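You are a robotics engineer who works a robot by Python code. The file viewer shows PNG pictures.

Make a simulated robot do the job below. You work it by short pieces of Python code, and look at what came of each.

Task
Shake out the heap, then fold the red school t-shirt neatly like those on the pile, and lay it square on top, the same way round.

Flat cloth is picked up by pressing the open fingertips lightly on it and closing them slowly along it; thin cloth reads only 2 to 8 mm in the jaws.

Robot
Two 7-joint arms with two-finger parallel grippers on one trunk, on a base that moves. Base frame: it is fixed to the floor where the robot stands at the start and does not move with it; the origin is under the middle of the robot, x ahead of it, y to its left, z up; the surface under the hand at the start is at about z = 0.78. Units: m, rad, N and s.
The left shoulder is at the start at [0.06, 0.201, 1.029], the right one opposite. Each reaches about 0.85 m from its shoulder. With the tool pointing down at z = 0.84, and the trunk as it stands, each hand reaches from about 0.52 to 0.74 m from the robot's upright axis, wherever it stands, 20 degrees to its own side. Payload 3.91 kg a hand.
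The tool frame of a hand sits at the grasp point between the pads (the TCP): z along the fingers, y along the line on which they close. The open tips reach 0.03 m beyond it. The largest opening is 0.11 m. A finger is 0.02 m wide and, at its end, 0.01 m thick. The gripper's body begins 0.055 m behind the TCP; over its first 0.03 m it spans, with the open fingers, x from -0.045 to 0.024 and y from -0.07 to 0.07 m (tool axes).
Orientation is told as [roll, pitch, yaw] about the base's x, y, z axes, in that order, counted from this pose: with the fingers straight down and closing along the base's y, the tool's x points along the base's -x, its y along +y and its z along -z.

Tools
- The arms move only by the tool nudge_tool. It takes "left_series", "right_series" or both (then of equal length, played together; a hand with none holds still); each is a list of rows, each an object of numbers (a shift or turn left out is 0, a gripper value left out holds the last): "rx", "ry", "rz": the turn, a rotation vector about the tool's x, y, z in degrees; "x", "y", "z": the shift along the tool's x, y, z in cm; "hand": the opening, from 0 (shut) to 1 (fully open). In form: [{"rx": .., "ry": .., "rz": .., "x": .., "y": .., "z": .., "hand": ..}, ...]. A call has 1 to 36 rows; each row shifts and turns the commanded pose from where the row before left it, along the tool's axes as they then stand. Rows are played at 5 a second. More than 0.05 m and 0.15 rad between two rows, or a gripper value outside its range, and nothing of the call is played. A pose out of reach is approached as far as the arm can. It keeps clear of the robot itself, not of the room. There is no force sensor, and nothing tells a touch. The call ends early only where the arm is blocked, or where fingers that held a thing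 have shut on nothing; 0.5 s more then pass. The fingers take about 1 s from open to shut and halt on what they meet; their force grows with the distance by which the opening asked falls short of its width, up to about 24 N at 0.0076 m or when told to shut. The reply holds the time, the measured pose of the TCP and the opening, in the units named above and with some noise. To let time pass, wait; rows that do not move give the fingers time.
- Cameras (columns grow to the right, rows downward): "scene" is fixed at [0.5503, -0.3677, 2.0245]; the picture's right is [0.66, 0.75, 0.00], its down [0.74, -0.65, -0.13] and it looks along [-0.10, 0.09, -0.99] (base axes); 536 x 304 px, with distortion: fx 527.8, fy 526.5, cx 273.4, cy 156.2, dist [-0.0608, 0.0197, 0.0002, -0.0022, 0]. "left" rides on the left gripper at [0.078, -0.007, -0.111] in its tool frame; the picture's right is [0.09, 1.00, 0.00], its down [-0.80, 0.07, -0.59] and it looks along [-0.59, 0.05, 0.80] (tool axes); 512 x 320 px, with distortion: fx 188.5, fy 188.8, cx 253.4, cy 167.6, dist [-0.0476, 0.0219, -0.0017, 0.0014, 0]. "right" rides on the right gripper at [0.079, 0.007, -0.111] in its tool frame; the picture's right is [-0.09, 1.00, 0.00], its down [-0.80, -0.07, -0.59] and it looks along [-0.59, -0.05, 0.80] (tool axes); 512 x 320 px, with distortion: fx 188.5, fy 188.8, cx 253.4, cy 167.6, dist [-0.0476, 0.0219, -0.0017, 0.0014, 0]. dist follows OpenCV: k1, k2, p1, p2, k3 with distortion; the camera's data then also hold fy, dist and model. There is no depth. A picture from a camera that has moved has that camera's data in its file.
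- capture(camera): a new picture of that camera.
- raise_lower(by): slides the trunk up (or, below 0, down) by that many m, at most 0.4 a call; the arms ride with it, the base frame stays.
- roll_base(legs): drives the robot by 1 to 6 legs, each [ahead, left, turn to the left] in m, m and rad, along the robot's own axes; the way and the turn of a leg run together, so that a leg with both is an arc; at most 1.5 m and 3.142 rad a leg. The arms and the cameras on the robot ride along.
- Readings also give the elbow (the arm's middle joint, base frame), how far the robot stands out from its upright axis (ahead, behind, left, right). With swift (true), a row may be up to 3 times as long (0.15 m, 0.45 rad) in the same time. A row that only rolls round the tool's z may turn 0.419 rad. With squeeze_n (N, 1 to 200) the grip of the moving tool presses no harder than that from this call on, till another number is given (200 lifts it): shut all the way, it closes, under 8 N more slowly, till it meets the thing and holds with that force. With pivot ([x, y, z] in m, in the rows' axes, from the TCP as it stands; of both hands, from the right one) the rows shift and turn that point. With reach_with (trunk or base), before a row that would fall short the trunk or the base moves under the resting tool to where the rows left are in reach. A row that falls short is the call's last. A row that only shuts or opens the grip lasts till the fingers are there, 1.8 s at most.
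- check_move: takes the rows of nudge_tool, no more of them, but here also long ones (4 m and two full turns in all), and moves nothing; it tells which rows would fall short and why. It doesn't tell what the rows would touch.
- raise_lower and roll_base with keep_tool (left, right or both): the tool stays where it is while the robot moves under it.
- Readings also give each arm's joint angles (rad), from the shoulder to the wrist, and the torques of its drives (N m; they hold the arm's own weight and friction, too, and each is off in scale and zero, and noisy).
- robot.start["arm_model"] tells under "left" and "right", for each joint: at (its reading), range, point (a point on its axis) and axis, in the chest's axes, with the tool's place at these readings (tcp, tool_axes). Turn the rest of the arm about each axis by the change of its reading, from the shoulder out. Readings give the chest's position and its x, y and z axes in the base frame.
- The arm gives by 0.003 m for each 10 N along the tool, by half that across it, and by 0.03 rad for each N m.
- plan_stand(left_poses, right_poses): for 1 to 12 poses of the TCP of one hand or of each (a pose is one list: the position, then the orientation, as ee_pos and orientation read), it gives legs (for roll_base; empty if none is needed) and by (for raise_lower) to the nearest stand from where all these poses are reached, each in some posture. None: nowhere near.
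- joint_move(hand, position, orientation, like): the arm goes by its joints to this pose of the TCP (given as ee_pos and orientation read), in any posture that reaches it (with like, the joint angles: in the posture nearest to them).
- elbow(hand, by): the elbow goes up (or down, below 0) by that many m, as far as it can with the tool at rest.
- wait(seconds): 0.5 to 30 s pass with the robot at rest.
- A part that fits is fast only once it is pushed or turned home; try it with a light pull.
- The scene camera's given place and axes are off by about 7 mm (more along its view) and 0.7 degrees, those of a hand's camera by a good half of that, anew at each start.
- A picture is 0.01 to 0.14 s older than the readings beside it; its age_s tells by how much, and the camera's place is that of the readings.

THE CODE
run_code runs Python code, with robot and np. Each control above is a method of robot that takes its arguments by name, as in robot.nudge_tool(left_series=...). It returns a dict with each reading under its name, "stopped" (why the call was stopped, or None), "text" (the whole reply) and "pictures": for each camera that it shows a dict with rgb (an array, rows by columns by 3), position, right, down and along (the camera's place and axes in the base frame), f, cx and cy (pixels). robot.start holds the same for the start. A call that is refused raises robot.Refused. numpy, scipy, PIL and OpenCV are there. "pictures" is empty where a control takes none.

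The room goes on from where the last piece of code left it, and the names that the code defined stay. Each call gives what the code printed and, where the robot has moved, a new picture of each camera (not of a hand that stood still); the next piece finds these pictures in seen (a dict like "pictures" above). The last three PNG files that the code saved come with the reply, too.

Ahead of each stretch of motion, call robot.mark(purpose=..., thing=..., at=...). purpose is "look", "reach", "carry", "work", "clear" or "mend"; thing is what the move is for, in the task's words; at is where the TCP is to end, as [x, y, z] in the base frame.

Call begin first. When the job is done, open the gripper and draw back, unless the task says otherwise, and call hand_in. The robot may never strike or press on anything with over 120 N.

Request:
begin()

```text
The code runs in /workdir/runs/start0.
time: 0.0
left_ee_pos: [0.4384, -0.0824, 1.0438]
left_orientation: [0.002, 0.0, 0.0]
left_opening: 0.1099
left_joint angles: [-0.819, 0.749, -0.138, 1.288, -0.176, 1.346, 0.764]
left_joint torques: [-3.43, -13.07, 1.48, -5.34, -0.13, -0.27, -0.05]
left_elbow: [0.217, 0.129, 1.319]
right_ee_pos: [0.3063, -0.3609, 1.0958]
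right_orientation: [0.002, 0.0, -0.002]
right_opening: 0.1099
right_joint angles: [-0.202, -0.194, -0.349, 1.822, -0.415, 1.459, -0.103]
right_joint torques: [-0.9, -1.95, 2.68, -6.04, -0.01, 0.03, 0.03]
right_elbow: [-0.004, -0.327, 1.336]
trunk travel left (down, up): [-0.473, 0.117]
robot x, y, heading: [-0.001, -0.0009, 0.002]
stands out: [0.49, 0.29, 0.3, 0.43]
chest position: [0.0013, -0.0011, 1.029]
chest axes: [[1.0, 0.0, -0.0013], [0.0, 1.0, 0.0011], [0.0013, -0.0011, 1.0]]
at 0 s; pictures: scene, right, left
```

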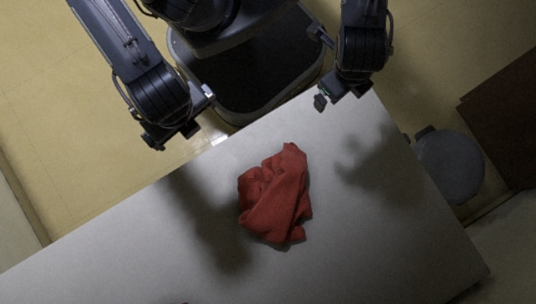

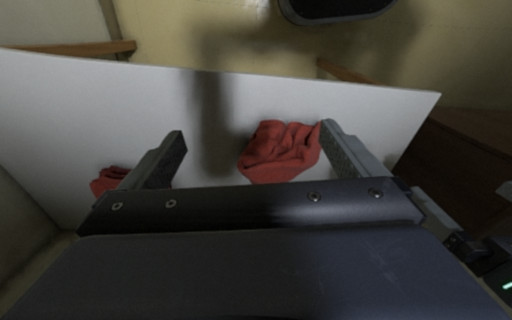

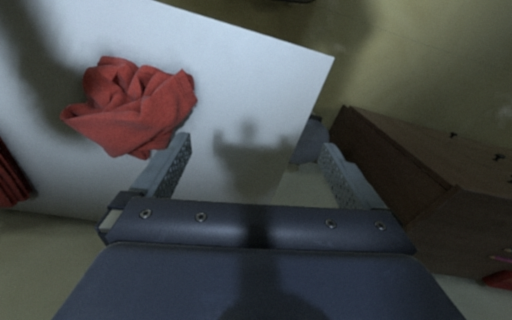

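```python
import numpy as np, cv2
from PIL import Image
print(robot.start.keys())
for k,v in robot.start.items():
    if k not in('pictures','text'): print(k,v)
P=robot.start['pictures']
for k,v in P.items():
    print(k,{a:(b if a!='rgb' else b.shape) for a,b in v.items()})
def save(img,name,s=3):
    im=Image.fromarray(np.asarray(img).astype(np.uint8))
    im=im.resize((int(im.width*s),int(im.height*s)),Image.BICUBIC); im.save(name)
for k in P: save(P[k]['rgb'],k+'.png',3)
```

```text
dict_keys(['stopped', 'text', 'time', 'left_ee_pos', 'left_orientation', 'left_opening', 'left_joint angles', 'left_joint torques', 'left_elbow', 'right_ee_pos', 'right_orientation', 'right_opening', 'right_joint angles', 'right_joint torques', 'right_elbow', 'trunk travel left (down, up)', 'robot x, y, heading', 'stands out', 'chest position', 'chest axes', 'pictures', 'arm_model'])
stopped None
time 0.0
left_ee_pos [0.4384, -0.0824, 1.0438]
left_orientation [0.002, 0.0, 0.0]
left_opening 0.1099
left_joint angles [-0.819, 0.749, -0.138, 1.288, -0.176, 1.346, 0.764]
left_joint torques [-3.43, -13.07, 1.48, -5.34, -0.13, -0.27, -0.05]
left_elbow [0.217, 0.129, 1.319]
right_ee_pos [0.3063, -0.3609, 1.0958]
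right_orientation [0.002, 0.0, -0.002]
right_opening 0.1099
right_joint angles [-0.202, -0.194, -0.349, 1.822, -0.415, 1.459, -0.103]
right_joint torques [-0.9, -1.95, 2.68, -6.04, -0.01, 0.03, 0.03]
right_elbow [-0.004, -0.327, 1.336]
trunk travel left (down, up) [-0.473, 0.117]
robot x, y, heading [-0.001, -0.0009, 0.002]
stands out [0.49, 0.29, 0.3, 0.43]
chest position [0.0013, -0.0011, 1.029]
chest axes [[1.0, 0.0, -0.0013], [0.0, 1.0, 0.0011], [0.0013, -0.0011, 1.0]]
arm_model {'left': {'at': [-0.81769, 0.74787, -0.13875, 1.28718, -0.17663, 1.34478, 0.76445], 'range': [[-2.25147, 2.25147], [-1.46608, 2.05949], [-2.56563, 2.56563], [0.03491, 2.6529], [-2.86234, 2.86234], [-2.00713, 2.00713], [-3.00197, 3.00197]], 'point': [[0.0589, 0.1472, -0.151], [0.0587, 0.2025, 0.0001], [0.1058, 0.1809, 0.0872], [0.2155, 0.1303, 0.2906], [0.2858, 0.0629, 0.2685], [0.4352, -0.0802, 0.2213], [0.4354, -0.0802, 0.1513]], 'axis': [[-0.0012, 0.3439, 0.939], [0.7299, 0.6422, -0.2343], [-0.464, 0.2138, -0.8597], [0.6535, 0.7378, -0.1693], [-0.704, 0.6745, 0.2222], [0.6922, 0.7217, 0.0021], [-0.0028, -0.0002, 1.0]], 'slides': [False, False, False, False, False, False, False], 'tcp': [0.4358, -0.0801, 0.0163], 'tool_axes': [[-1.0, 0.0, -0.0028], [0.0, 1.0, 0.0002], [0.0028, 0.0002, -1.0]]}, 'right': {'at': [-0.20298, -0.19408, -0.34907, 1.82177, -0.41504, 1.45875, -0.1028], 'range': [[-2.25147, 2.25147], [-1.46608, 2.05949], [-2.56563, 2.56563], [0.03491, 2.6529], [-2.86234, 2.86234], [-2.00713, 2.00713], [-3.00197, 3.00197]], 'point': [[0.0589, -0.1453, -0.1507], [0.0587, -0.2003, 0.0005], [0.0394, -0.238, 0.0926], [-0.0056, -0.326, 0.3076], [0.0931, -0.3363, 0.2968], [0.3029, -0.3583, 0.2737], [0.3031, -0.3583, 0.2037]], 'axis': [[0.0012, 0.3419, -0.9398], [-0.202, 0.9205, 0.3346], [-0.1901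, -0.372, 0.9086], [0.1387, 0.906, 0.4], [0.9887, -0.1034, -0.1088], [0.1039, 0.9946, -0.0009], [0.0028, -0.0012, -1.0]], 'slides': [False, False, False, False, False, False, False], 'tcp': [0.3035, -0.3585, 0.0687], 'tool_axes': [[-1.0, 0.0012, -0.0028], [0.0012, 1.0, -0.0012], [0.0028, -0.0012, -1.0]]}}
scene {'position': array([ 0.5503, -0.3677,  2.0245]), 'right': array([0.6601, 0.7512, 0.    ]), 'down': array([ 0.7446, -0.6543, -0.1319]), 'along': array([-0.0991,  0.0871, -0.9913]), 'f': 527.8, 'cx': 273.4, 'cy': 156.2, 'fy': 526.5, 'dist': array([-0.0608,  0.0197,  0.0002, -0.0022,  0.    ]), 'model': 'radial', 'age_s': 0.039, 'rgb': (304, 536, 3)}
right {'position': array([ 0.2273, -0.3528,  1.2066]), 'right': array([ 8.96e-02,  9.96e-01, -1.00e-04]), 'down': array([ 0.8001, -0.072 ,  0.5955]), 'along': array([ 0.5931, -0.0534, -0.8034]), 'f': 188.5, 'cx': 253.4, 'cy': 167.6, 'fy': 188.8, 'dist': array([-0.0476,  0.0219, -0.0017,  0.0014,  0.    ]), 'model': 'radial', 'age_s': 0.037, 'rgb': (320, 512, 3)}
left {'position': array([ 0.3606, -0.0899,  1.1557]), 'right': array([-0.0875,  0.9961,  0.0011]), 'down': array([0.8005, 0.0696, 0.5954]), 'along': array([ 0.593 ,  0.0529, -0.8035]), 'f': 188.5, 'cx': 253.4, 'cy': 167.6, 'fy': 188.8, 'dist': array([-0.0476,  0.0219, -0.0017,  0.0014,  0.    ]), 'model': 'radial', 'age_s': 0.022, 'rgb': (320, 512, 3)}
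at 0 s; pictures: scene.png, right.png, left.png
```

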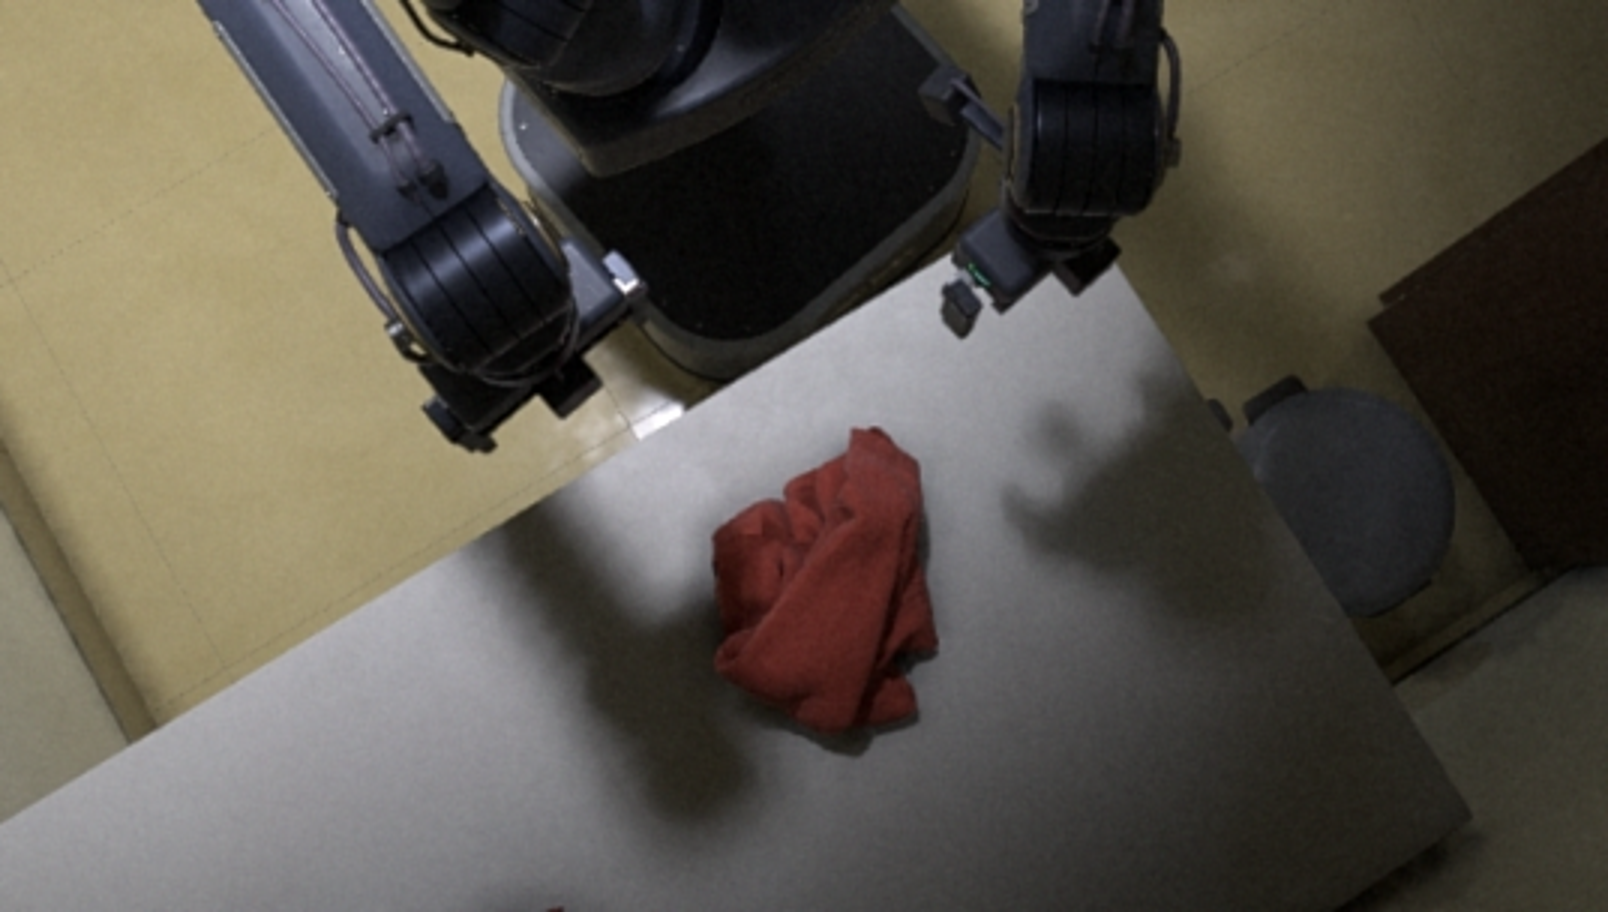

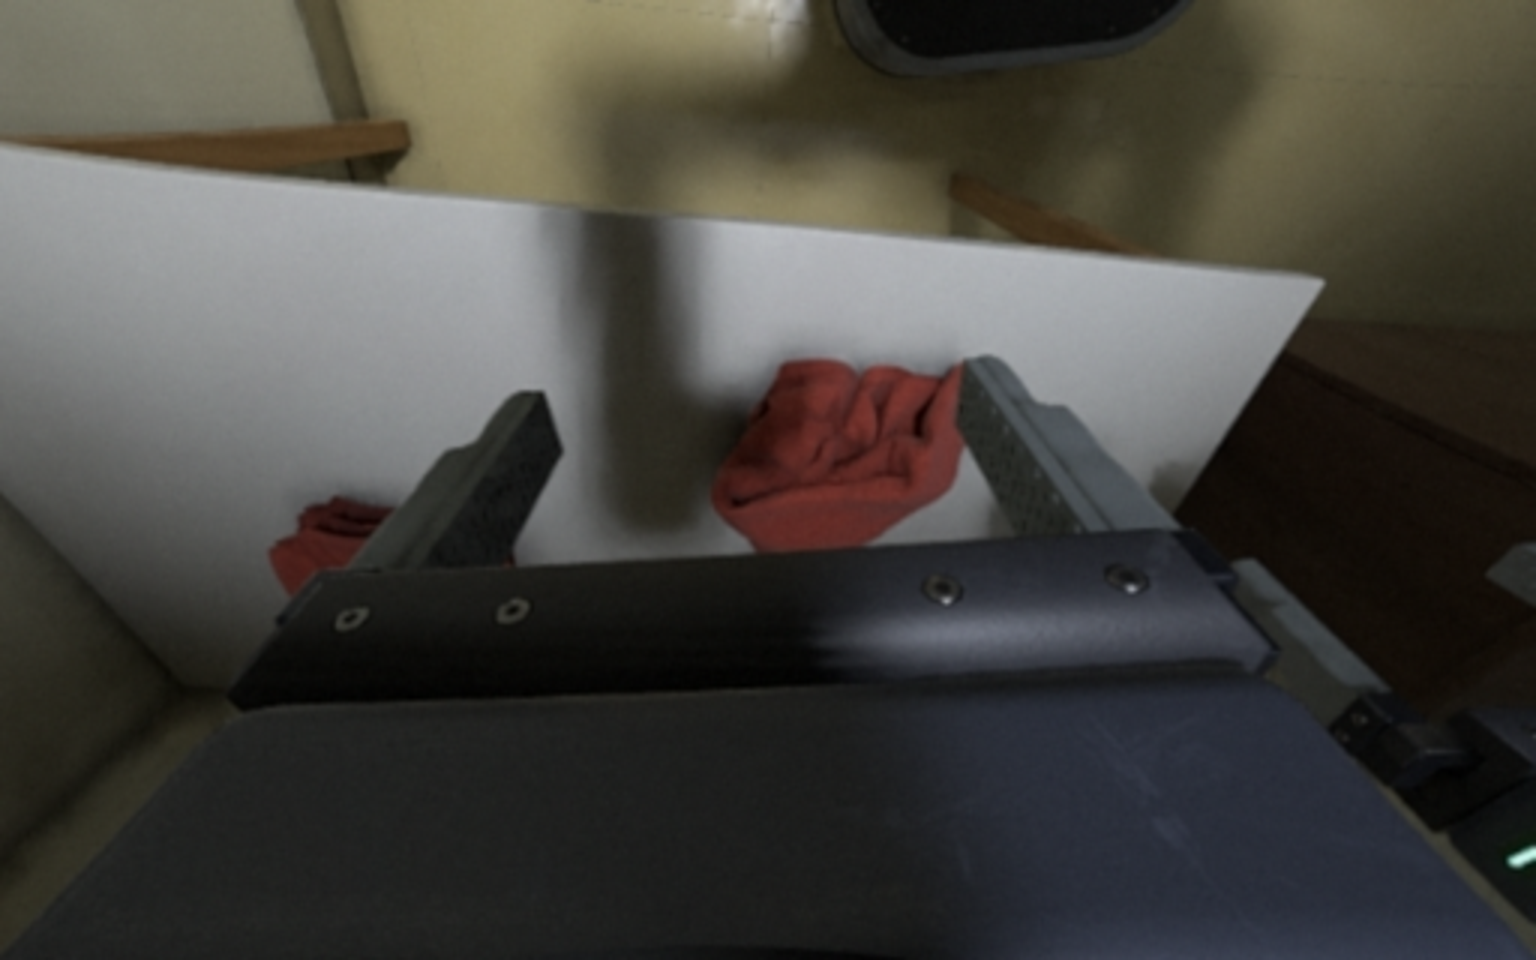

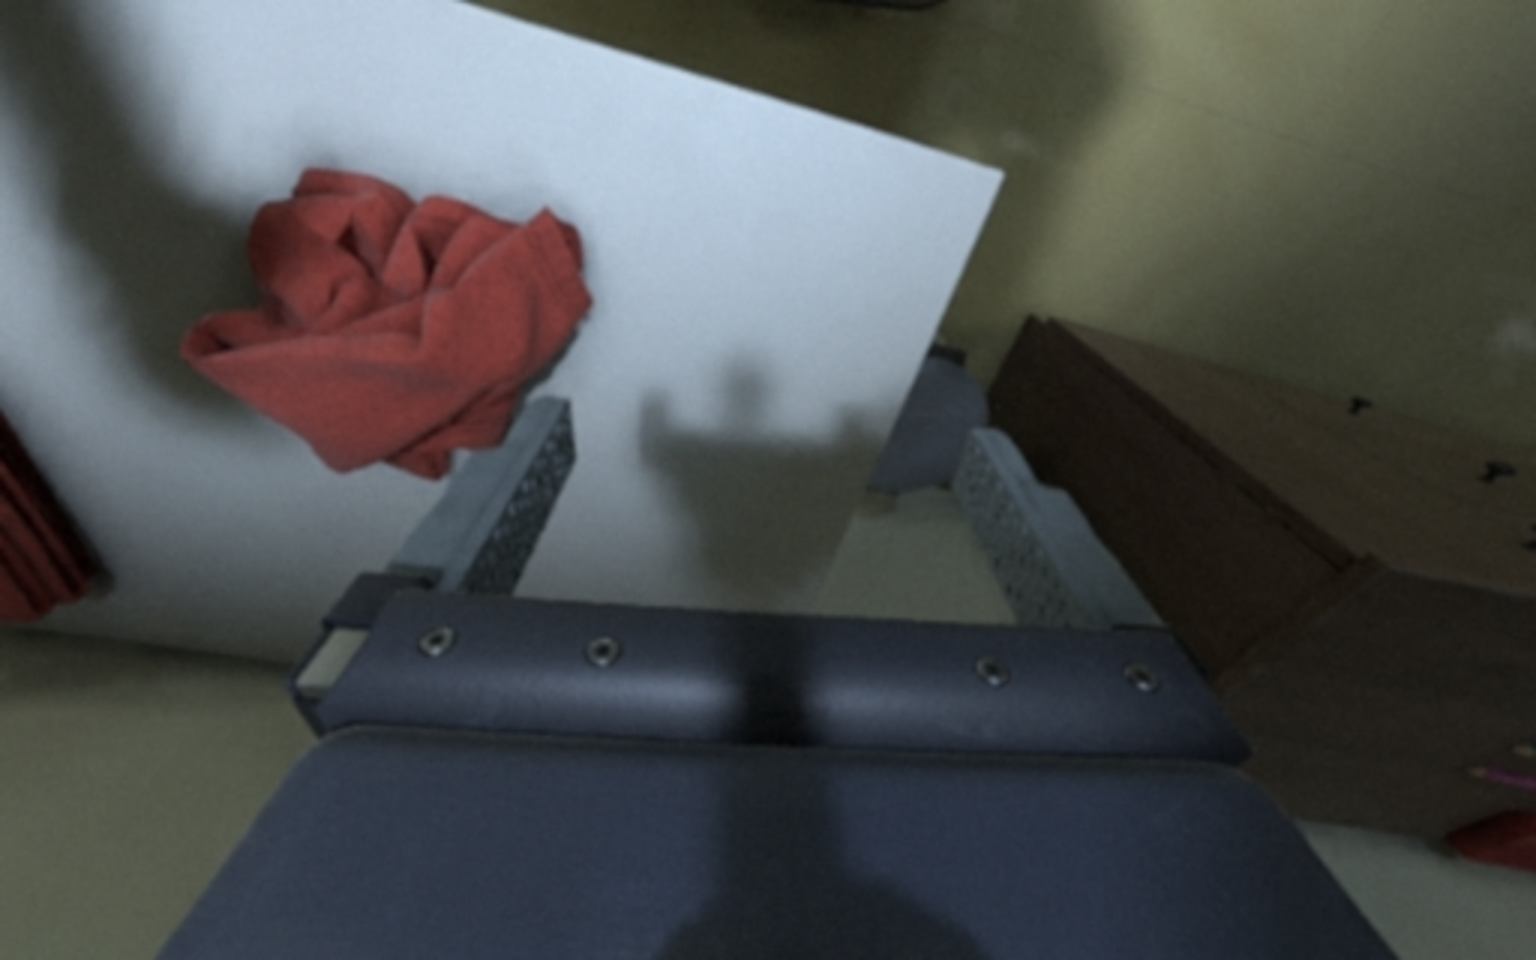

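```python
from PIL import ImageDraw
from scipy.spatial.transform import Rotation as Rot
def camR(c): 
    R=np.array([c['right'],c['down'],c['along']],float); u,s,vt=np.linalg.svd(R); return u@vt
def camK(c): return np.array([[c['f'],0,c['cx']],[0,c.get('fy',c['f']),c['cy']],[0,0,1.]])
def proj(c,X):
    X=np.asarray(X,float).reshape(-1,3); q=(X-np.array(c['position']))@camR(c).T
    z=q[:,2]; zz=np.where(z>1e-3,z,1e-3); x=q[:,0]/zz;y=q[:,1]/zz
    k1,k2,p1,p2,k3=c['dist']; r2=x*x+y*y; rad=1+k1*r2+k2*r2**2+k3*r2**3
    xd=x*rad+2*p1*x*y+p2*(r2+2*x*x); yd=y*rad+p1*(r2+2*y*y)+2*p2*x*y
    uv=np.stack([c['f']*xd+c['cx'],c.get('fy',c['f'])*yd+c['cy']],1); uv[z<1e-3]=-1e4
    return uv
def ray(c,uv):
    uv=np.asarray(uv,float).reshape(-1,1,2)
    n=cv2.undistortPointsIter(uv,camK(c),np.array(c['dist'],float),None,None,(cv2.TERM_CRITERIA_COUNT|cv2.TERM_CRITERIA_EPS,50,1e-9)).reshape(-1,2)
    d=np.c_[n,np.ones(len(n))]@camR(c); return d/np.linalg.norm(d,axis=1,keepdims=True)
def unp(c,uv,z=0.78):
    d=ray(c,uv); p=np.array(c['position']); t=(z-p[2])/d[:,2]; return p+d*t[:,None]
def tri(obs):
    A=np.zeros((3,3));b=np.zeros(3)
    for c,uv in obs:
        d=ray(c,uv)[0]; M=np.eye(3)-np.outer(d,d); A+=M; b+=M@np.array(c['position'])
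    X=np.linalg.solve(A,b)
    return X,[np.round(proj(c,X)[0]-uv,1) for c,uv in obs]
def ortho(c,xr=(0.2,1.2),yr=(-1.2,0.3),z=0.78,res=0.001,grid=0.1,gain=1.0,gamma=1.0,name=None,pts=None):
    xs=np.arange(xr[1],xr[0],-res); ys=np.arange(yr[1],yr[0],-res)
    Y,X=np.meshgrid(ys,xs); uv=proj(c,np.stack([X.ravel(),Y.ravel(),np.full(X.size,z)],1))
    m=cv2.remap(c['rgb'],uv[:,0].reshape(X.shape).astype(np.float32),uv[:,1].reshape(X.shape).astype(np.float32),cv2.INTER_CUBIC)
    m=(255*np.clip(m/255.*gain,0,1)**gamma).astype(np.uint8)
    im=Image.fromarray(m); d=ImageDraw.Draw(im,'RGBA')
    if grid:
        for x in np.arange(np.ceil(xr[0]/grid)*grid,xr[1],grid):
            r=(xr[1]-x)/res; d.line([(0,r),(im.width,r)],fill=(0,255,255,60)); d.text((2,r),'%.2f'%x,fill=(0,255,0,255))
        for y in np.arange(np.ceil(yr[0]/grid)*grid,yr[1],grid):
            r=(yr[1]-y)/res; d.line([(r,0),(r,im.height)],fill=(0,255,255,60)); d.text((r+2,2),'%.2f'%y,fill=(0,255,0,255))
    if pts is not None:
        for p in pts:
            u=(yr[1]-p[1])/res;v=(xr[1]-p[0])/res; d.ellipse([u-4,v-4,u+4,v+4],outline=(255,255,0,255))
    if name: im.save(name)
    return np.array(im)
for k in P: ortho(P[k],name='o_'+k+'.png',gamma=0.8)
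print(unp(P['scene'],[[1112/3,262/3],[1471/3,817/3],[0,826/3],[557/3,910/3]]))
print(unp(P['left'],[[1004/3,173/3]]),unp(P['right'],[[1325/3,281/3],[180/3,683/3],[0,146/3]]))
print(tri([(P['scene'],[1112/3,262/3]),(P['left'],[1004/3,173/3]),(P['right'],[1325/3,281/3])]))
```

```text
[[ 0.45487565  0.03108051  0.78      ]
 [ 0.96862405 -0.05765036  0.78      ]
 [ 0.21551479 -0.92555451  0.78      ]
 [ 0.55024141 -0.63651723  0.78      ]]
[[0.38720639 0.05570267 0.78      ]] [[ 0.37731759  0.05311071  0.78      ]
 [ 0.76316368 -1.14853824  0.78      ]
 [ 0.21689316 -0.8425645   0.78      ]]
(array([0.41049757, 0.07069869, 0.73269565]), [array([ -3.9, -17.9]), array([-4.9, 10.9]), array([-14.9,   7.9])])
at 0 s; pictures: o_scene.png, o_right.png, o_left.png
```

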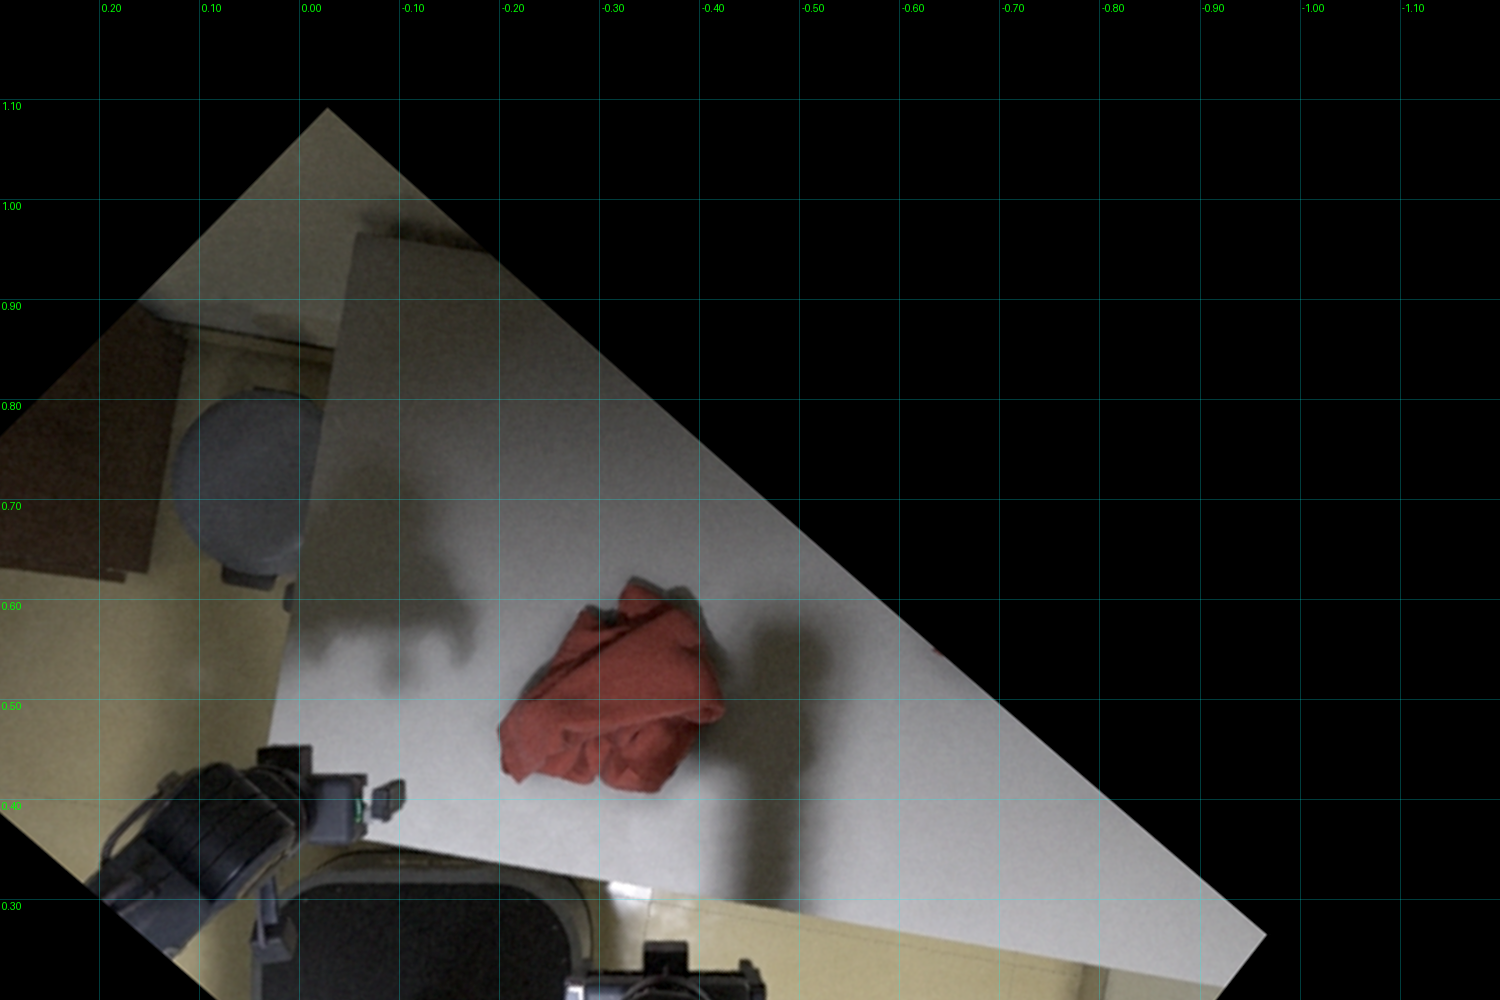

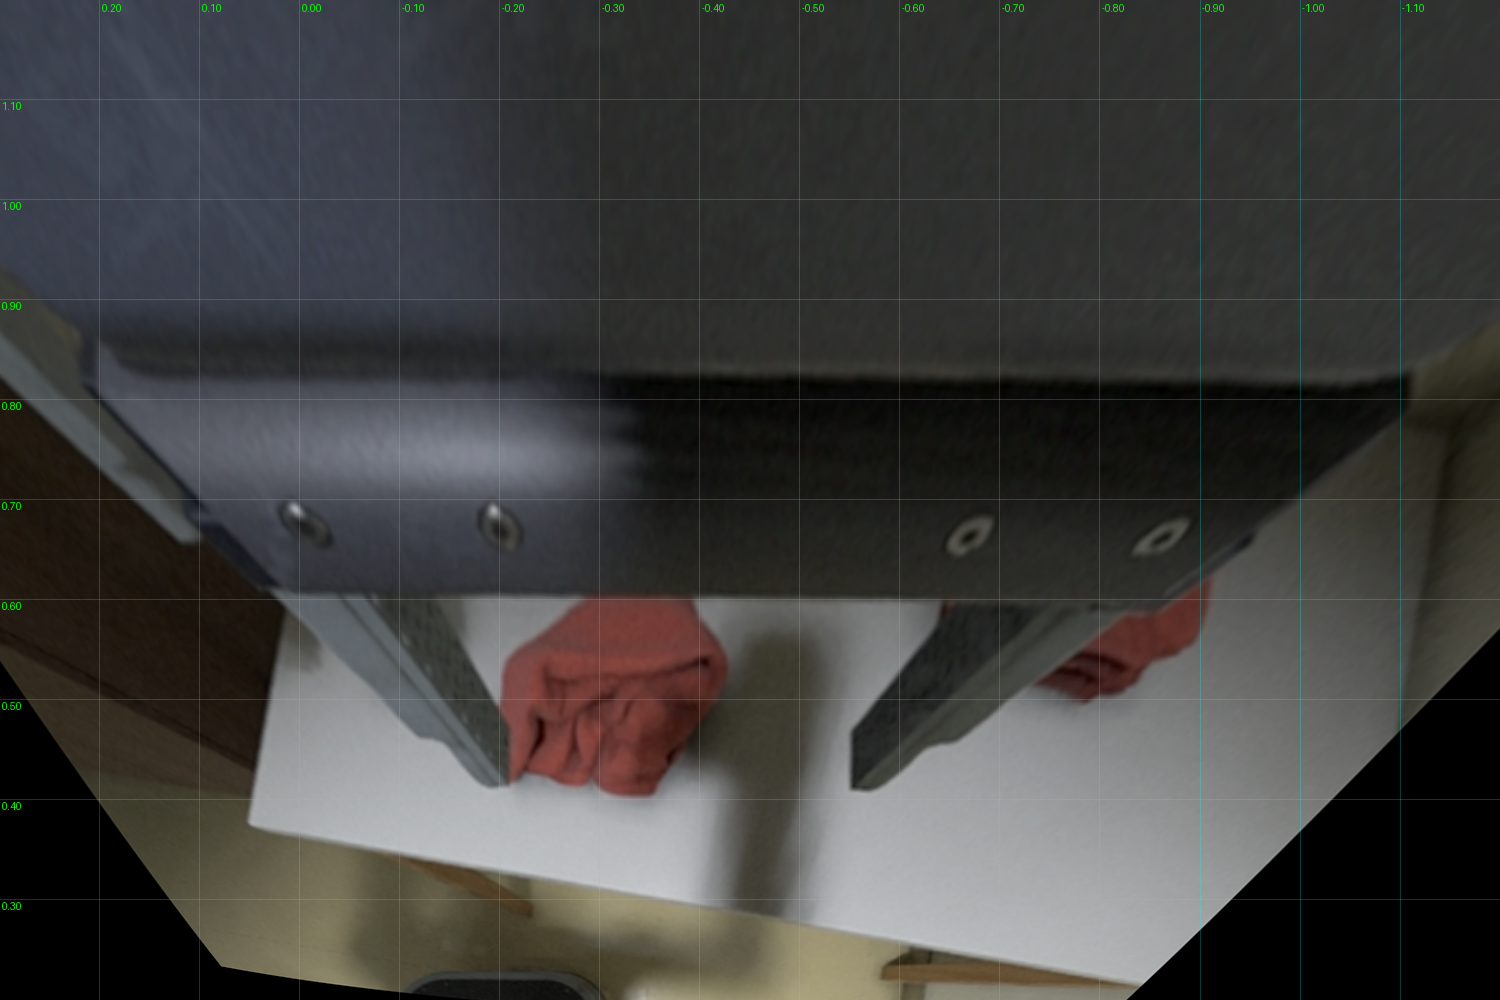

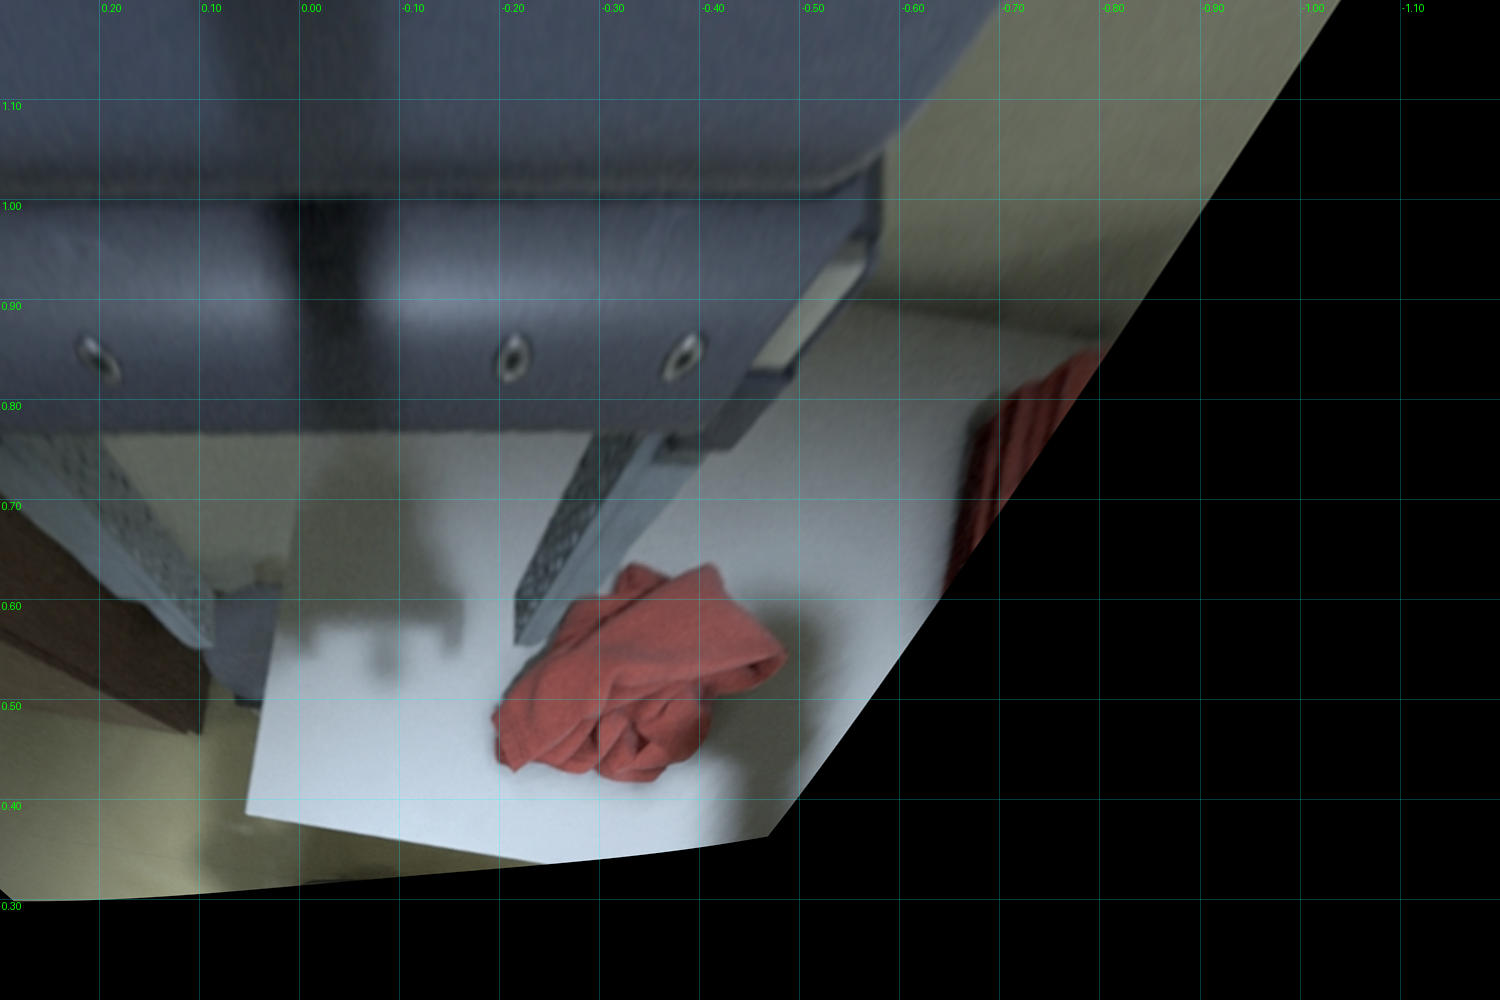

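```python
def cap(name,n=1):
    ims=[]
    for i in range(n):
        r=robot.capture(camera=name); c=r['pictures'][name]; ims.append(c['rgb'].astype(np.float32))
    c=dict(c); c['rgb']=np.mean(ims,0).astype(np.float32); return c
def enh(img,gain=1.0,gamma=0.8): return (255*np.clip(np.asarray(img,float)/255*gain,0,1)**gamma)
def crop(c,box,name,s=6,gain=1.3,gamma=0.8,ticks=True):
    x0,y0,x1,y1=box
    a=cv2.resize(np.asarray(c['rgb'],np.float32)[y0:y1,x0:x1],None,fx=s,fy=s,interpolation=cv2.INTER_CUBIC)
    im=Image.fromarray(enh(a,gain,gamma).astype(np.uint8)); d=ImageDraw.Draw(im)
    if ticks:
        st=10 if s>=5 else 20
        for x in range(-(-x0//st)*st,x1,st): d.line([((x-x0+.5)*s,0),((x-x0+.5)*s,6)],fill=(0,255,0)); d.text(((x-x0+.5)*s+2,6),str(x),fill=(0,255,0))
        for y in range(-(-y0//st)*st,y1,st): d.line([(0,(y-y0+.5)*s),(6,(y-y0+.5)*s)],fill=(0,255,0)); d.text((8,(y-y0+.5)*s-4),str(y),fill=(0,255,0))
    im.save(name)
import time
t=time.time()
S0=cap('scene',8);L0=cap('left',8);R0=cap('right',8); print(time.time()-t)
crop(S0,(220,130,330,260),'a.png',8,gain=1.7);crop(L0,(50,45,210,170),'b.png',8,gain=1.5);crop(R0,(220,105,340,195),'c.png',10,gain=1.5)
print([m for m in dir(robot) if not m.startswith('_')])
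r=robot.capture(camera='scene'); print(r['text'])
```

```text
6.375018835067749
['Refused', 'start']
taken
at 0 s; pictures: a.png, b.png, c.png
```

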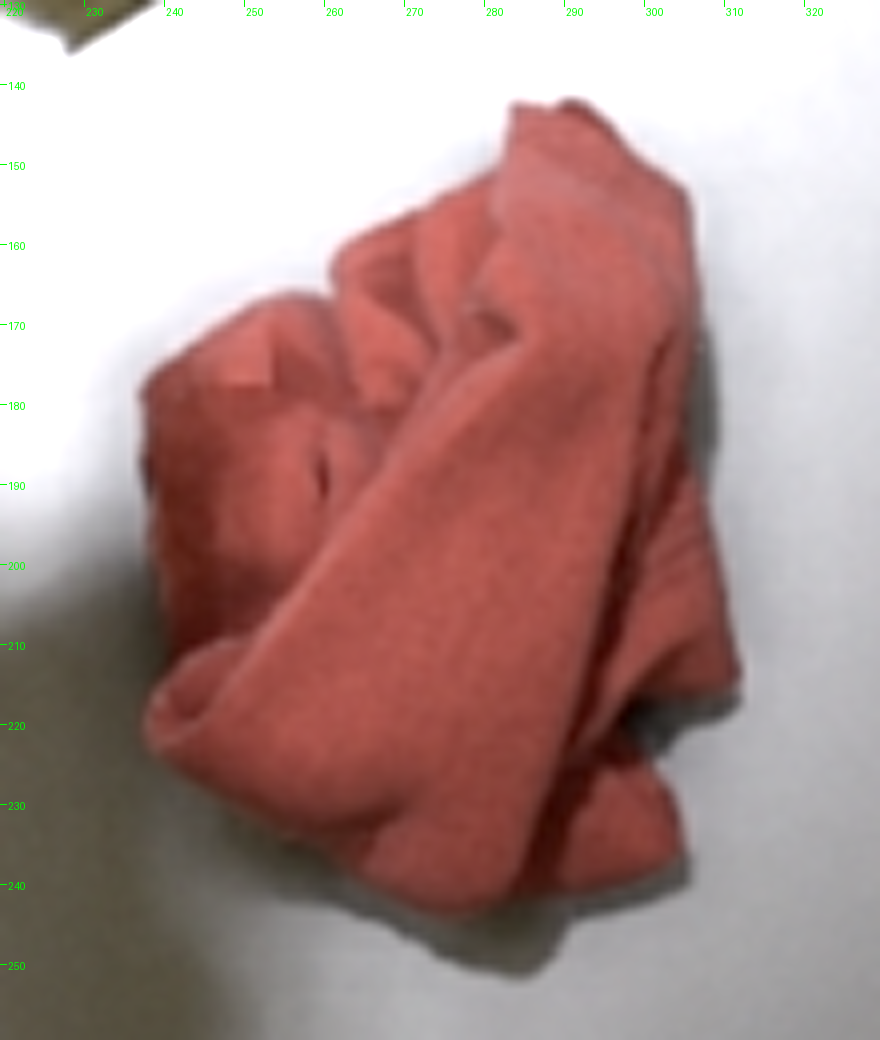

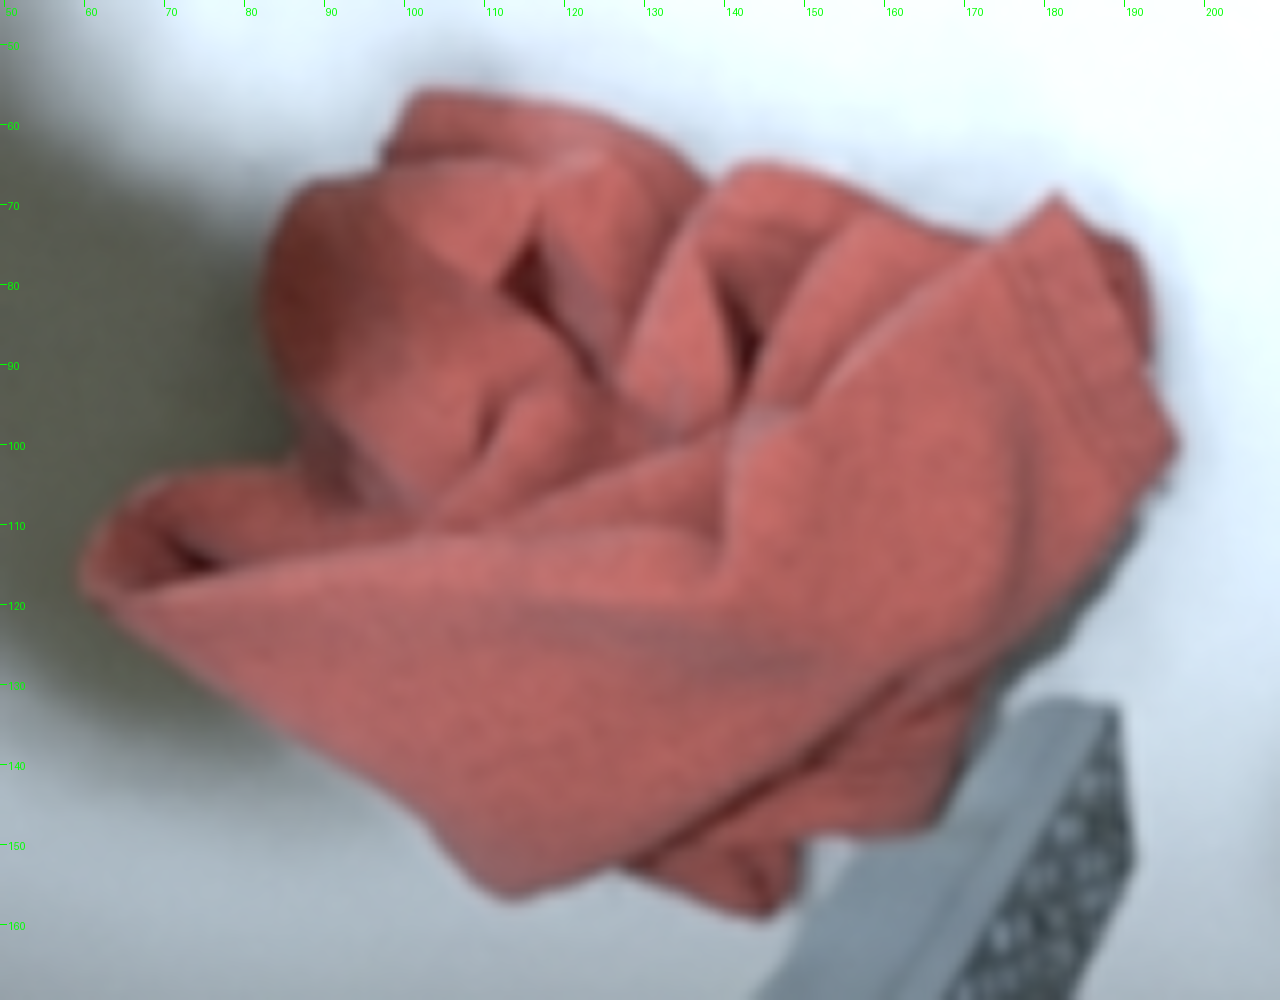

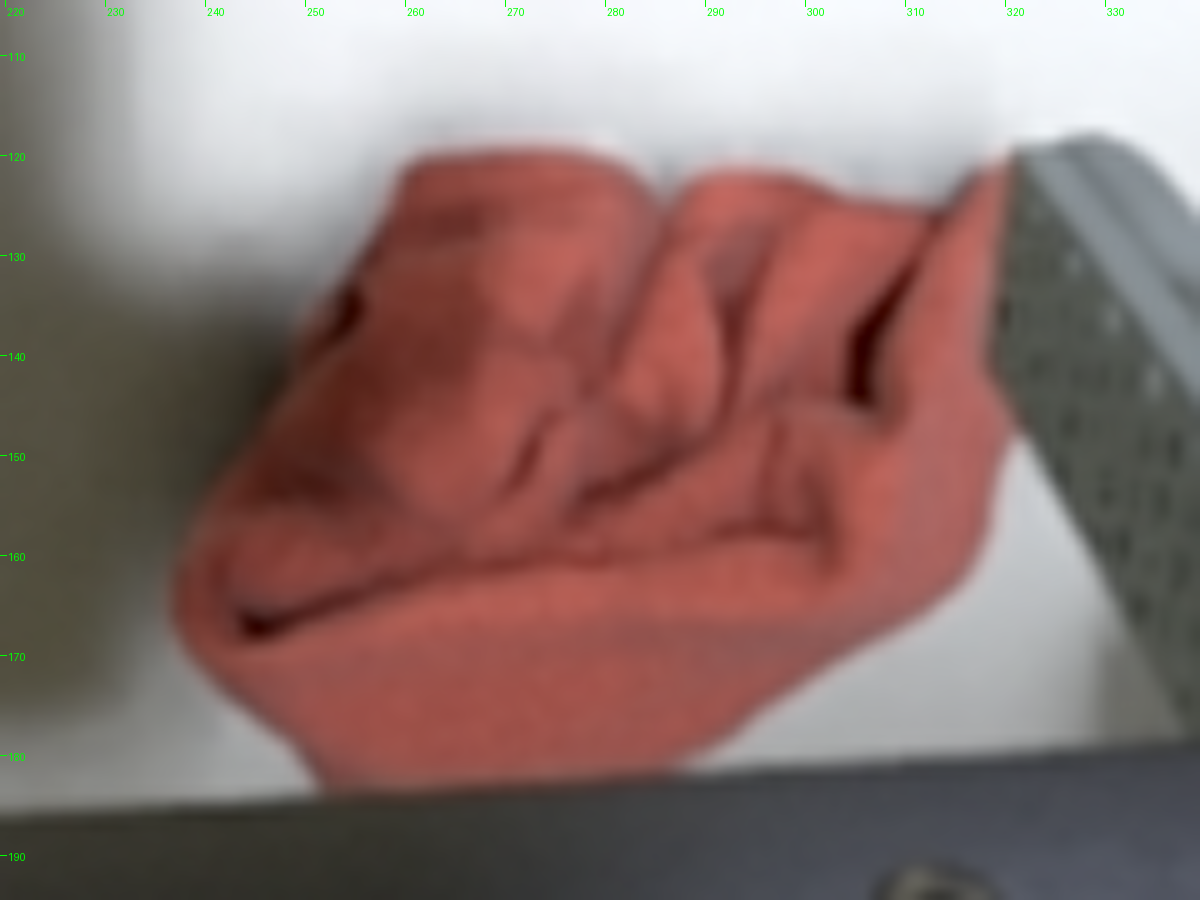

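```python
from scipy.optimize import least_squares
AM=robot.start['arm_model']
def fk(h,q,full=False):
    m=AM[h]; R=np.eye(3); t=np.zeros(3); pts=[];axs=[]
    for i in range(7):
        p=np.array(m['point'][i]); a=np.array(m['axis'][i]); a=a/np.linalg.norm(a)
        pts.append(R@p+t); axs.append(R@a)
        Ri=Rot.from_rotvec(a*(q[i]-m['at'][i])).as_matrix()
        t=R@(p-Ri@p)+t; R=R@Ri
    tcp=R@np.array(m['tcp'])+t; T=R@np.array(m['tool_axes']).T
    return (tcp,T,np.array(pts),np.array(axs)) if full else (tcp,T)
R0m=np.diag([-1.,1,-1])
def ori2R(o): return Rot.from_euler('xyz',o).as_matrix()@R0m
def R2ori(R): return Rot.from_matrix(R@R0m).as_euler('xyz')
def ik(h,p,R,q0,it=80,margin=0.05):
    q=np.array(q0,float); rg=np.array(AM[h]['range']); lo=rg[:,0]+margin; hi=rg[:,1]-margin
    for k in range(it):
        tcp,T,pts,axs=fk(h,q,True)
        e=np.r_[p-tcp,0.3*Rot.from_matrix(R@T.T).as_rotvec()]
        if np.linalg.norm(e)<3e-4: break
        J=np.r_[np.cross(axs,tcp-pts).T,0.3*axs.T]
        w=np.ones(7)
        for _ in range(3):
            Jw=J*w; dq=w*(Jw.T@np.linalg.solve(Jw@Jw.T+1e-4*np.eye(6),e))
            bad=((q<=lo+1e-6)&(dq<0))|((q>=hi-1e-6)&(dq>0))
            if not bad.any(): break
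            w[bad]=0
        dq*=min(1,0.3/max(np.abs(dq).max(),1e-9)); q=np.clip(q+dq,lo,hi)
    return q,np.linalg.norm(e)
qL=robot.start['left_joint angles']; qR=robot.start['right_joint angles']
for ch in (1.029,1.14):
  for pitch in (0,-0.5):
    print('chest',ch,'pitch',pitch)
    for x in np.arange(0.85,0.2,-0.05):
        s=''
        for y in np.arange(0.3,-0.65,-0.05):
            q,e=ik('right',np.array([x,y,0.81-ch]),ori2R([0,pitch,0]),qR,it=40)
            s+=' #' if e<2e-3 else ' .'
        print('%.2f'%x,s)
```

```text
chest 1.029 pitch 0
0.85  . . . . . . . . . . . . . . . . . . .
0.80  . . . . . . . . . . . . . . . . . . .
0.75  . . . . . . . . . . . . . . . . . . .
0.70  . . . . . . . . # # # # # . . . . . .
0.65  . . . . . # # # # # # # # # # # . . .
0.60  . . . # # # # # # # # # # # # # # # .
0.55  . . # # # # # # # # # # # # # # # # #
0.50  . # # # # # # # # # # # # # # # # # #
0.45  # # # # # # # # # # # # # # # # # # #
0.40  # # # # # # # # # # # # # # # # # # #
0.35  # # # # # # # # # # # # # # # # # # #
0.30  # # # # # # # # # # # # # # # # # # #
0.25  # # # # # # # # # # # # # # # # # # #
chest 1.029 pitch -0.5
0.85  . . . . . . . . . . . . . . . . . . .
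0.80  . . . . . . . . . # # # . . . . . . .
0.75  . . . . . # # # # # # # # # # # . . .
0.70  . . . # # # # # # # # # # # # # # # .
0.65  . . # # # # # # # # # # # # # # # # #
0.60  . # # # # # # # # # # # # # # # # # #
0.55  # # # # # # # # # # # # # # # # # # #
0.50  # # # # # # # # # # # # # # # # # # #
0.45  # # # # # # # # # # # # # # # # # # #
0.40  # # # # # # # # # # # # # # # # # # #
0.35  # # # # # # # # # # # # # # # # # # #
0.30  # # # # # # # # # . . . # # # # # # #
0.25  # # # # # # # # . . . . . # # # # # #
chest 1.14 pitch 0
0.85  . . . . . . . . . . . . . . . . . . .
0.80  . . . . . . . . . . . . . . . . . . .
0.75  . . . . . . . . . . . . . . . . . . .
0.70  . . . . . . . . . . . . . . . . . . .
0.65  . . . . . . # # # # # # # # # . . . .
0.60  . . . . # # # # # # # # # # # # # . .
0.55  . . # # # # # # # # # # # # # # # # #
0.50  . # # # # # # # # # # # # # # # # # #
0.45  # # # # # # # # # # # # # # # # # # #
0.40  # # # # # # # # # # # # # # # # # # #
0.35  # # # # # # # # # # # # # # # # # # #
0.30  # # # # # # # # # # # # # # # # # # #
0.25  # # # # # # # # # # # # # # # # # # #
chest 1.14 pitch -0.5
0.85  . . . . . . . . . . . . . . . . . . .
0.80  . . . . . . . . . . . . . . . . . . .
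0.75  . . . . . . # # # # # # # # # . . . .
0.70  . . . . # # # # # # # # # # # # # . .
0.65  . . . # # # # # # # # # # # # # # # .
0.60  . # # # # # # # # # # # # # # # # # #
0.55  . # # # # # # # # # # # # # # # # # #
0.50  # # # # # # # # # # # # # # # # # # #
0.45  # # # # # # # # # # # # # # # # # # #
0.40  # # # # # # # # # # # # # # # # # # #
0.35  # # # # # # # # # # # # # # # # # # #
0.30  # # # # # # # # # # # # # # # # # # #
0.25  # # # # # # # # # # # # # # # # # # #
at 0 s; pictures: none, as the robot has not moved
```

```python
ST=dict(robot.start)
def upd(r):
    for k,v in r.items():
        if k!='pictures': ST[k]=v
    return r
def cur(h): return np.array(ST[h+'_ee_pos'],float),ori2R(ST[h+'_orientation'])
def rel(p0,R0,p1,R1):
    d=R0.T@(np.asarray(p1)-p0)*100; w=np.degrees(Rot.from_matrix(R0.T@R1).as_rotvec())
    return dict(x=float(d[0]),y=float(d[1]),z=float(d[2]),rx=float(w[0]),ry=float(w[1]),rz=float(w[2]))
p,R=cur('right')
for tgt in ([0.35,-0.2,0.84],[0.3,-0.2,0.84],[0.42,-0.1,0.84],[0.35,0.0,0.84],[0.66,-0.2,0.81],[0.45,-0.2,1.35],[0.45,-0.1,1.3]):
    try:
        r=robot.check_move(right_series=[rel(p,R,tgt,R)]); print(tgt,r['text'])
    except robot.Refused as e: print('ref',e)
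print(r.keys())
```

```text
[0.35, -0.2, 0.84] every row is in reach
[0.3, -0.2, 0.84] every row is in reach
[0.42, -0.1, 0.84] right hand would fall short: row 1 (row 1: the arm would meet the other arm; short by 0.105 m and 0.0 rad; the last pose is in reach with the trunk moved by 0.05 m; with reach_with the robot looks for a place from which the rows are in reach)
[0.35, 0.0, 0.84] right hand would fall short: row 1 (row 1: the arm would meet the other arm; short by 0.171 m and 0.0 rad; another posture of the arm reaches the last pose; with reach_with the robot looks for a place from which the rows are in reach)
[0.66, -0.2, 0.81] every row is in reach
[0.45, -0.2, 1.35] right hand would fall short: row 1 (row 1: joint 6 at its end (1 is at the shoulder); short by 0.091 m and 0.0 rad; the last pose is in reach with the trunk moved by 0.1 m; with reach_with the robot looks for a place from which the rows are in reach)
[0.45, -0.1, 1.3] right hand would fall short: row 1 (row 1: the arm would meet the other arm; short by 0.12 m and 0.0 rad; no clear posture reaches the last pose from here; it does with the tool turned by [0.192, -0.192, 0.0] rad about the base axes; with reach_with the robot looks for a place from which the rows are in reach)
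dict_keys(['stopped', 'text', 'right hand would fall short', 'pictures'])
at 0 s; pictures: scene
```

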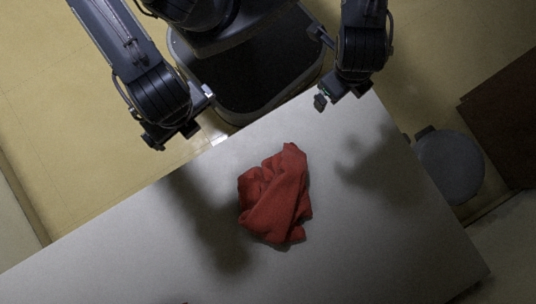

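```python
TH=np.arctan2(-(0.3790-0.2155),0.9255+0.054)
print(np.degrees(TH))
O=np.array([0.381,0.053,0]); U=np.array([np.cos(TH),np.sin(TH),0]); V=np.array([-np.sin(TH),np.cos(TH),0]); Z=np.array([0,0,1.])
RT=np.array([U,V,Z]).T
def W(u,v=None,z=None):
    a=np.array(u,float) if v is None else np.array([u,v,z],float)
    return O+a@RT.T
def T(p): return (np.asarray(p,float)-O)@RT
g=W(-0.31,-0.40,0); print(g)
robot.mark(purpose='reach',thing='red school t-shirt heap',at=[0.43,-0.45,1.04])
x,y,hd=ST['robot x, y, heading']
d=g[:2]-np.array([x,y]); dth=TH-hd
# arc leg: body-frame velocity constant
a=dth; Vm=np.array([[np.sin(a)/a,-(1-np.cos(a))/a],[(1-np.cos(a))/a,np.sin(a)/a]])
db=np.array([[np.cos(hd),np.sin(hd)],[-np.sin(hd),np.cos(hd)]])@d
leg=np.linalg.solve(Vm,db); print(leg,db)
r=upd(robot.roll_base(legs=[[float(leg[0]),float(leg[1]),float(dth)]])); print(r['text'])
print(T([*ST['robot x, y, heading'][:2],0]))
```

```text
-9.476550114242496
[ 0.00937298 -0.29050161  0.        ]
[ 0.03401178 -0.28812543] [ 0.00979375 -0.28962178]
time: 2.3
left_ee_pos: [0.4289, -0.441, 1.0439]
left_orientation: [0.004, 0.002, -0.164]
left_opening: 0.1099
left_joint angles: [-0.819, 0.749, -0.138, 1.285, -0.176, 1.347, 0.764]
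left_joint torques: [-3.56, -13.22, 1.5, -5.33, -0.12, -0.27, -0.1]
left_elbow: [0.245, -0.197, 1.319]
right_ee_pos: [0.2529, -0.6941, 1.0956]
right_orientation: [0.002, 0.002, -0.164]
right_opening: 0.1099
right_joint angles: [-0.202, -0.194, -0.349, 1.822, -0.414, 1.459, -0.105]
right_joint torques: [-1.18, -1.63, 3.14, -6.31, 0.04, 0.02, 0.07]
right_elbow: [-0.047, -0.61, 1.336]
trunk travel left (down, up): [-0.473, 0.117]
robot x, y, heading: [0.0078, -0.2883, -0.165]
stands out: [0.49, 0.29, 0.3, 0.43]
chest position: [0.0109, -0.2894, 1.029]
chest axes: [[0.9866, -0.163, -0.0013], [0.163, 0.9866, 0.0013], [0.001, -0.0015, 1.0]]
[-0.31191399 -0.39808742  0.        ]
at 2 s; pictures: scene, right, left
```

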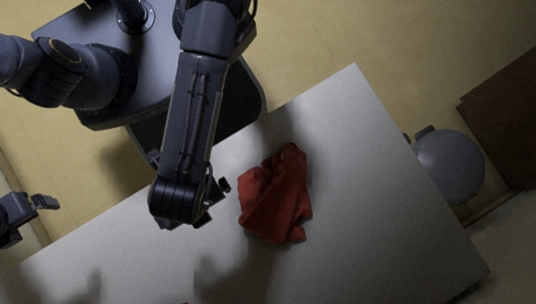

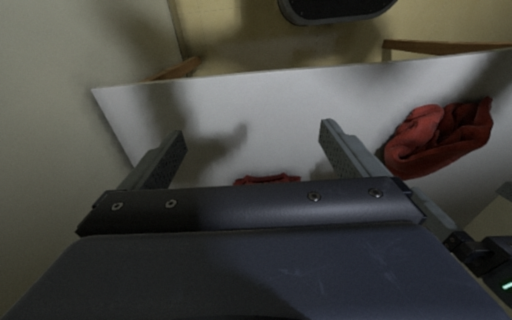

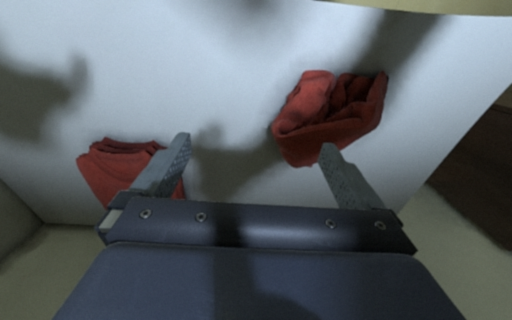

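```python
def toT(c):
    c=dict(c)
    if c.get('frame')=='T': return c
    c['position']=T(c['position'])
    for k in('right','down','along'): c[k]=np.array(c[k])@RT
    c['frame']='T'; return c
def capT(n,k=6): return toT(cap(n,k))
S0,L0,R0=map(toT,(S0,L0,R0))
S1,L1,R1=capT('scene'),capT('left'),capT('right')
crop(L1,(60,50,410,230),'a.png',4,gain=1.5)
crop(R1,(70,40,512,200),'b.png',3.5,gain=1.5)
ortho(S1,xr=(-0.1,0.65),yr=(-1.0,0.1),name='c.png',gamma=0.7)
print(tri([(S0,[283.5,142.5]),(L0,[181.5,68.5])]))
print(tri([(S0,[305.5,153]),(L0,[197,100])]))
print(tri([(S0,[237.5,220]),(L0,[59.5,116]),(R0,[236.5,165])]))
print(tri([(S1,[355.5,62.5]),(L0,[1004/3-.33,173/3-.33]),(R0,[1325/3-.33,281/3-.33])]))
```

```text
(array([ 0.08498052, -0.25842257,  0.78428695]), [array([2.3, 0.7]), array([-2.1, -3.1])])
(array([ 0.13361384, -0.2267908 ,  0.7878778 ]), [array([2.6, 0.2]), array([-2.3, -2.5])])
(array([ 0.18896246, -0.44472192,  0.84313128]), [array([2.6, 1.8]), array([-3.6, -8.6]), array([0.4, 3.3])])
(array([1.75554187e-03, 2.02427891e-04, 7.76154716e-01]), [array([ 1.5, -1.9]), array([-1.1, -3. ]), array([-2.5,  2.4])])
at 2 s; pictures: a.png, b.png, c.png
```

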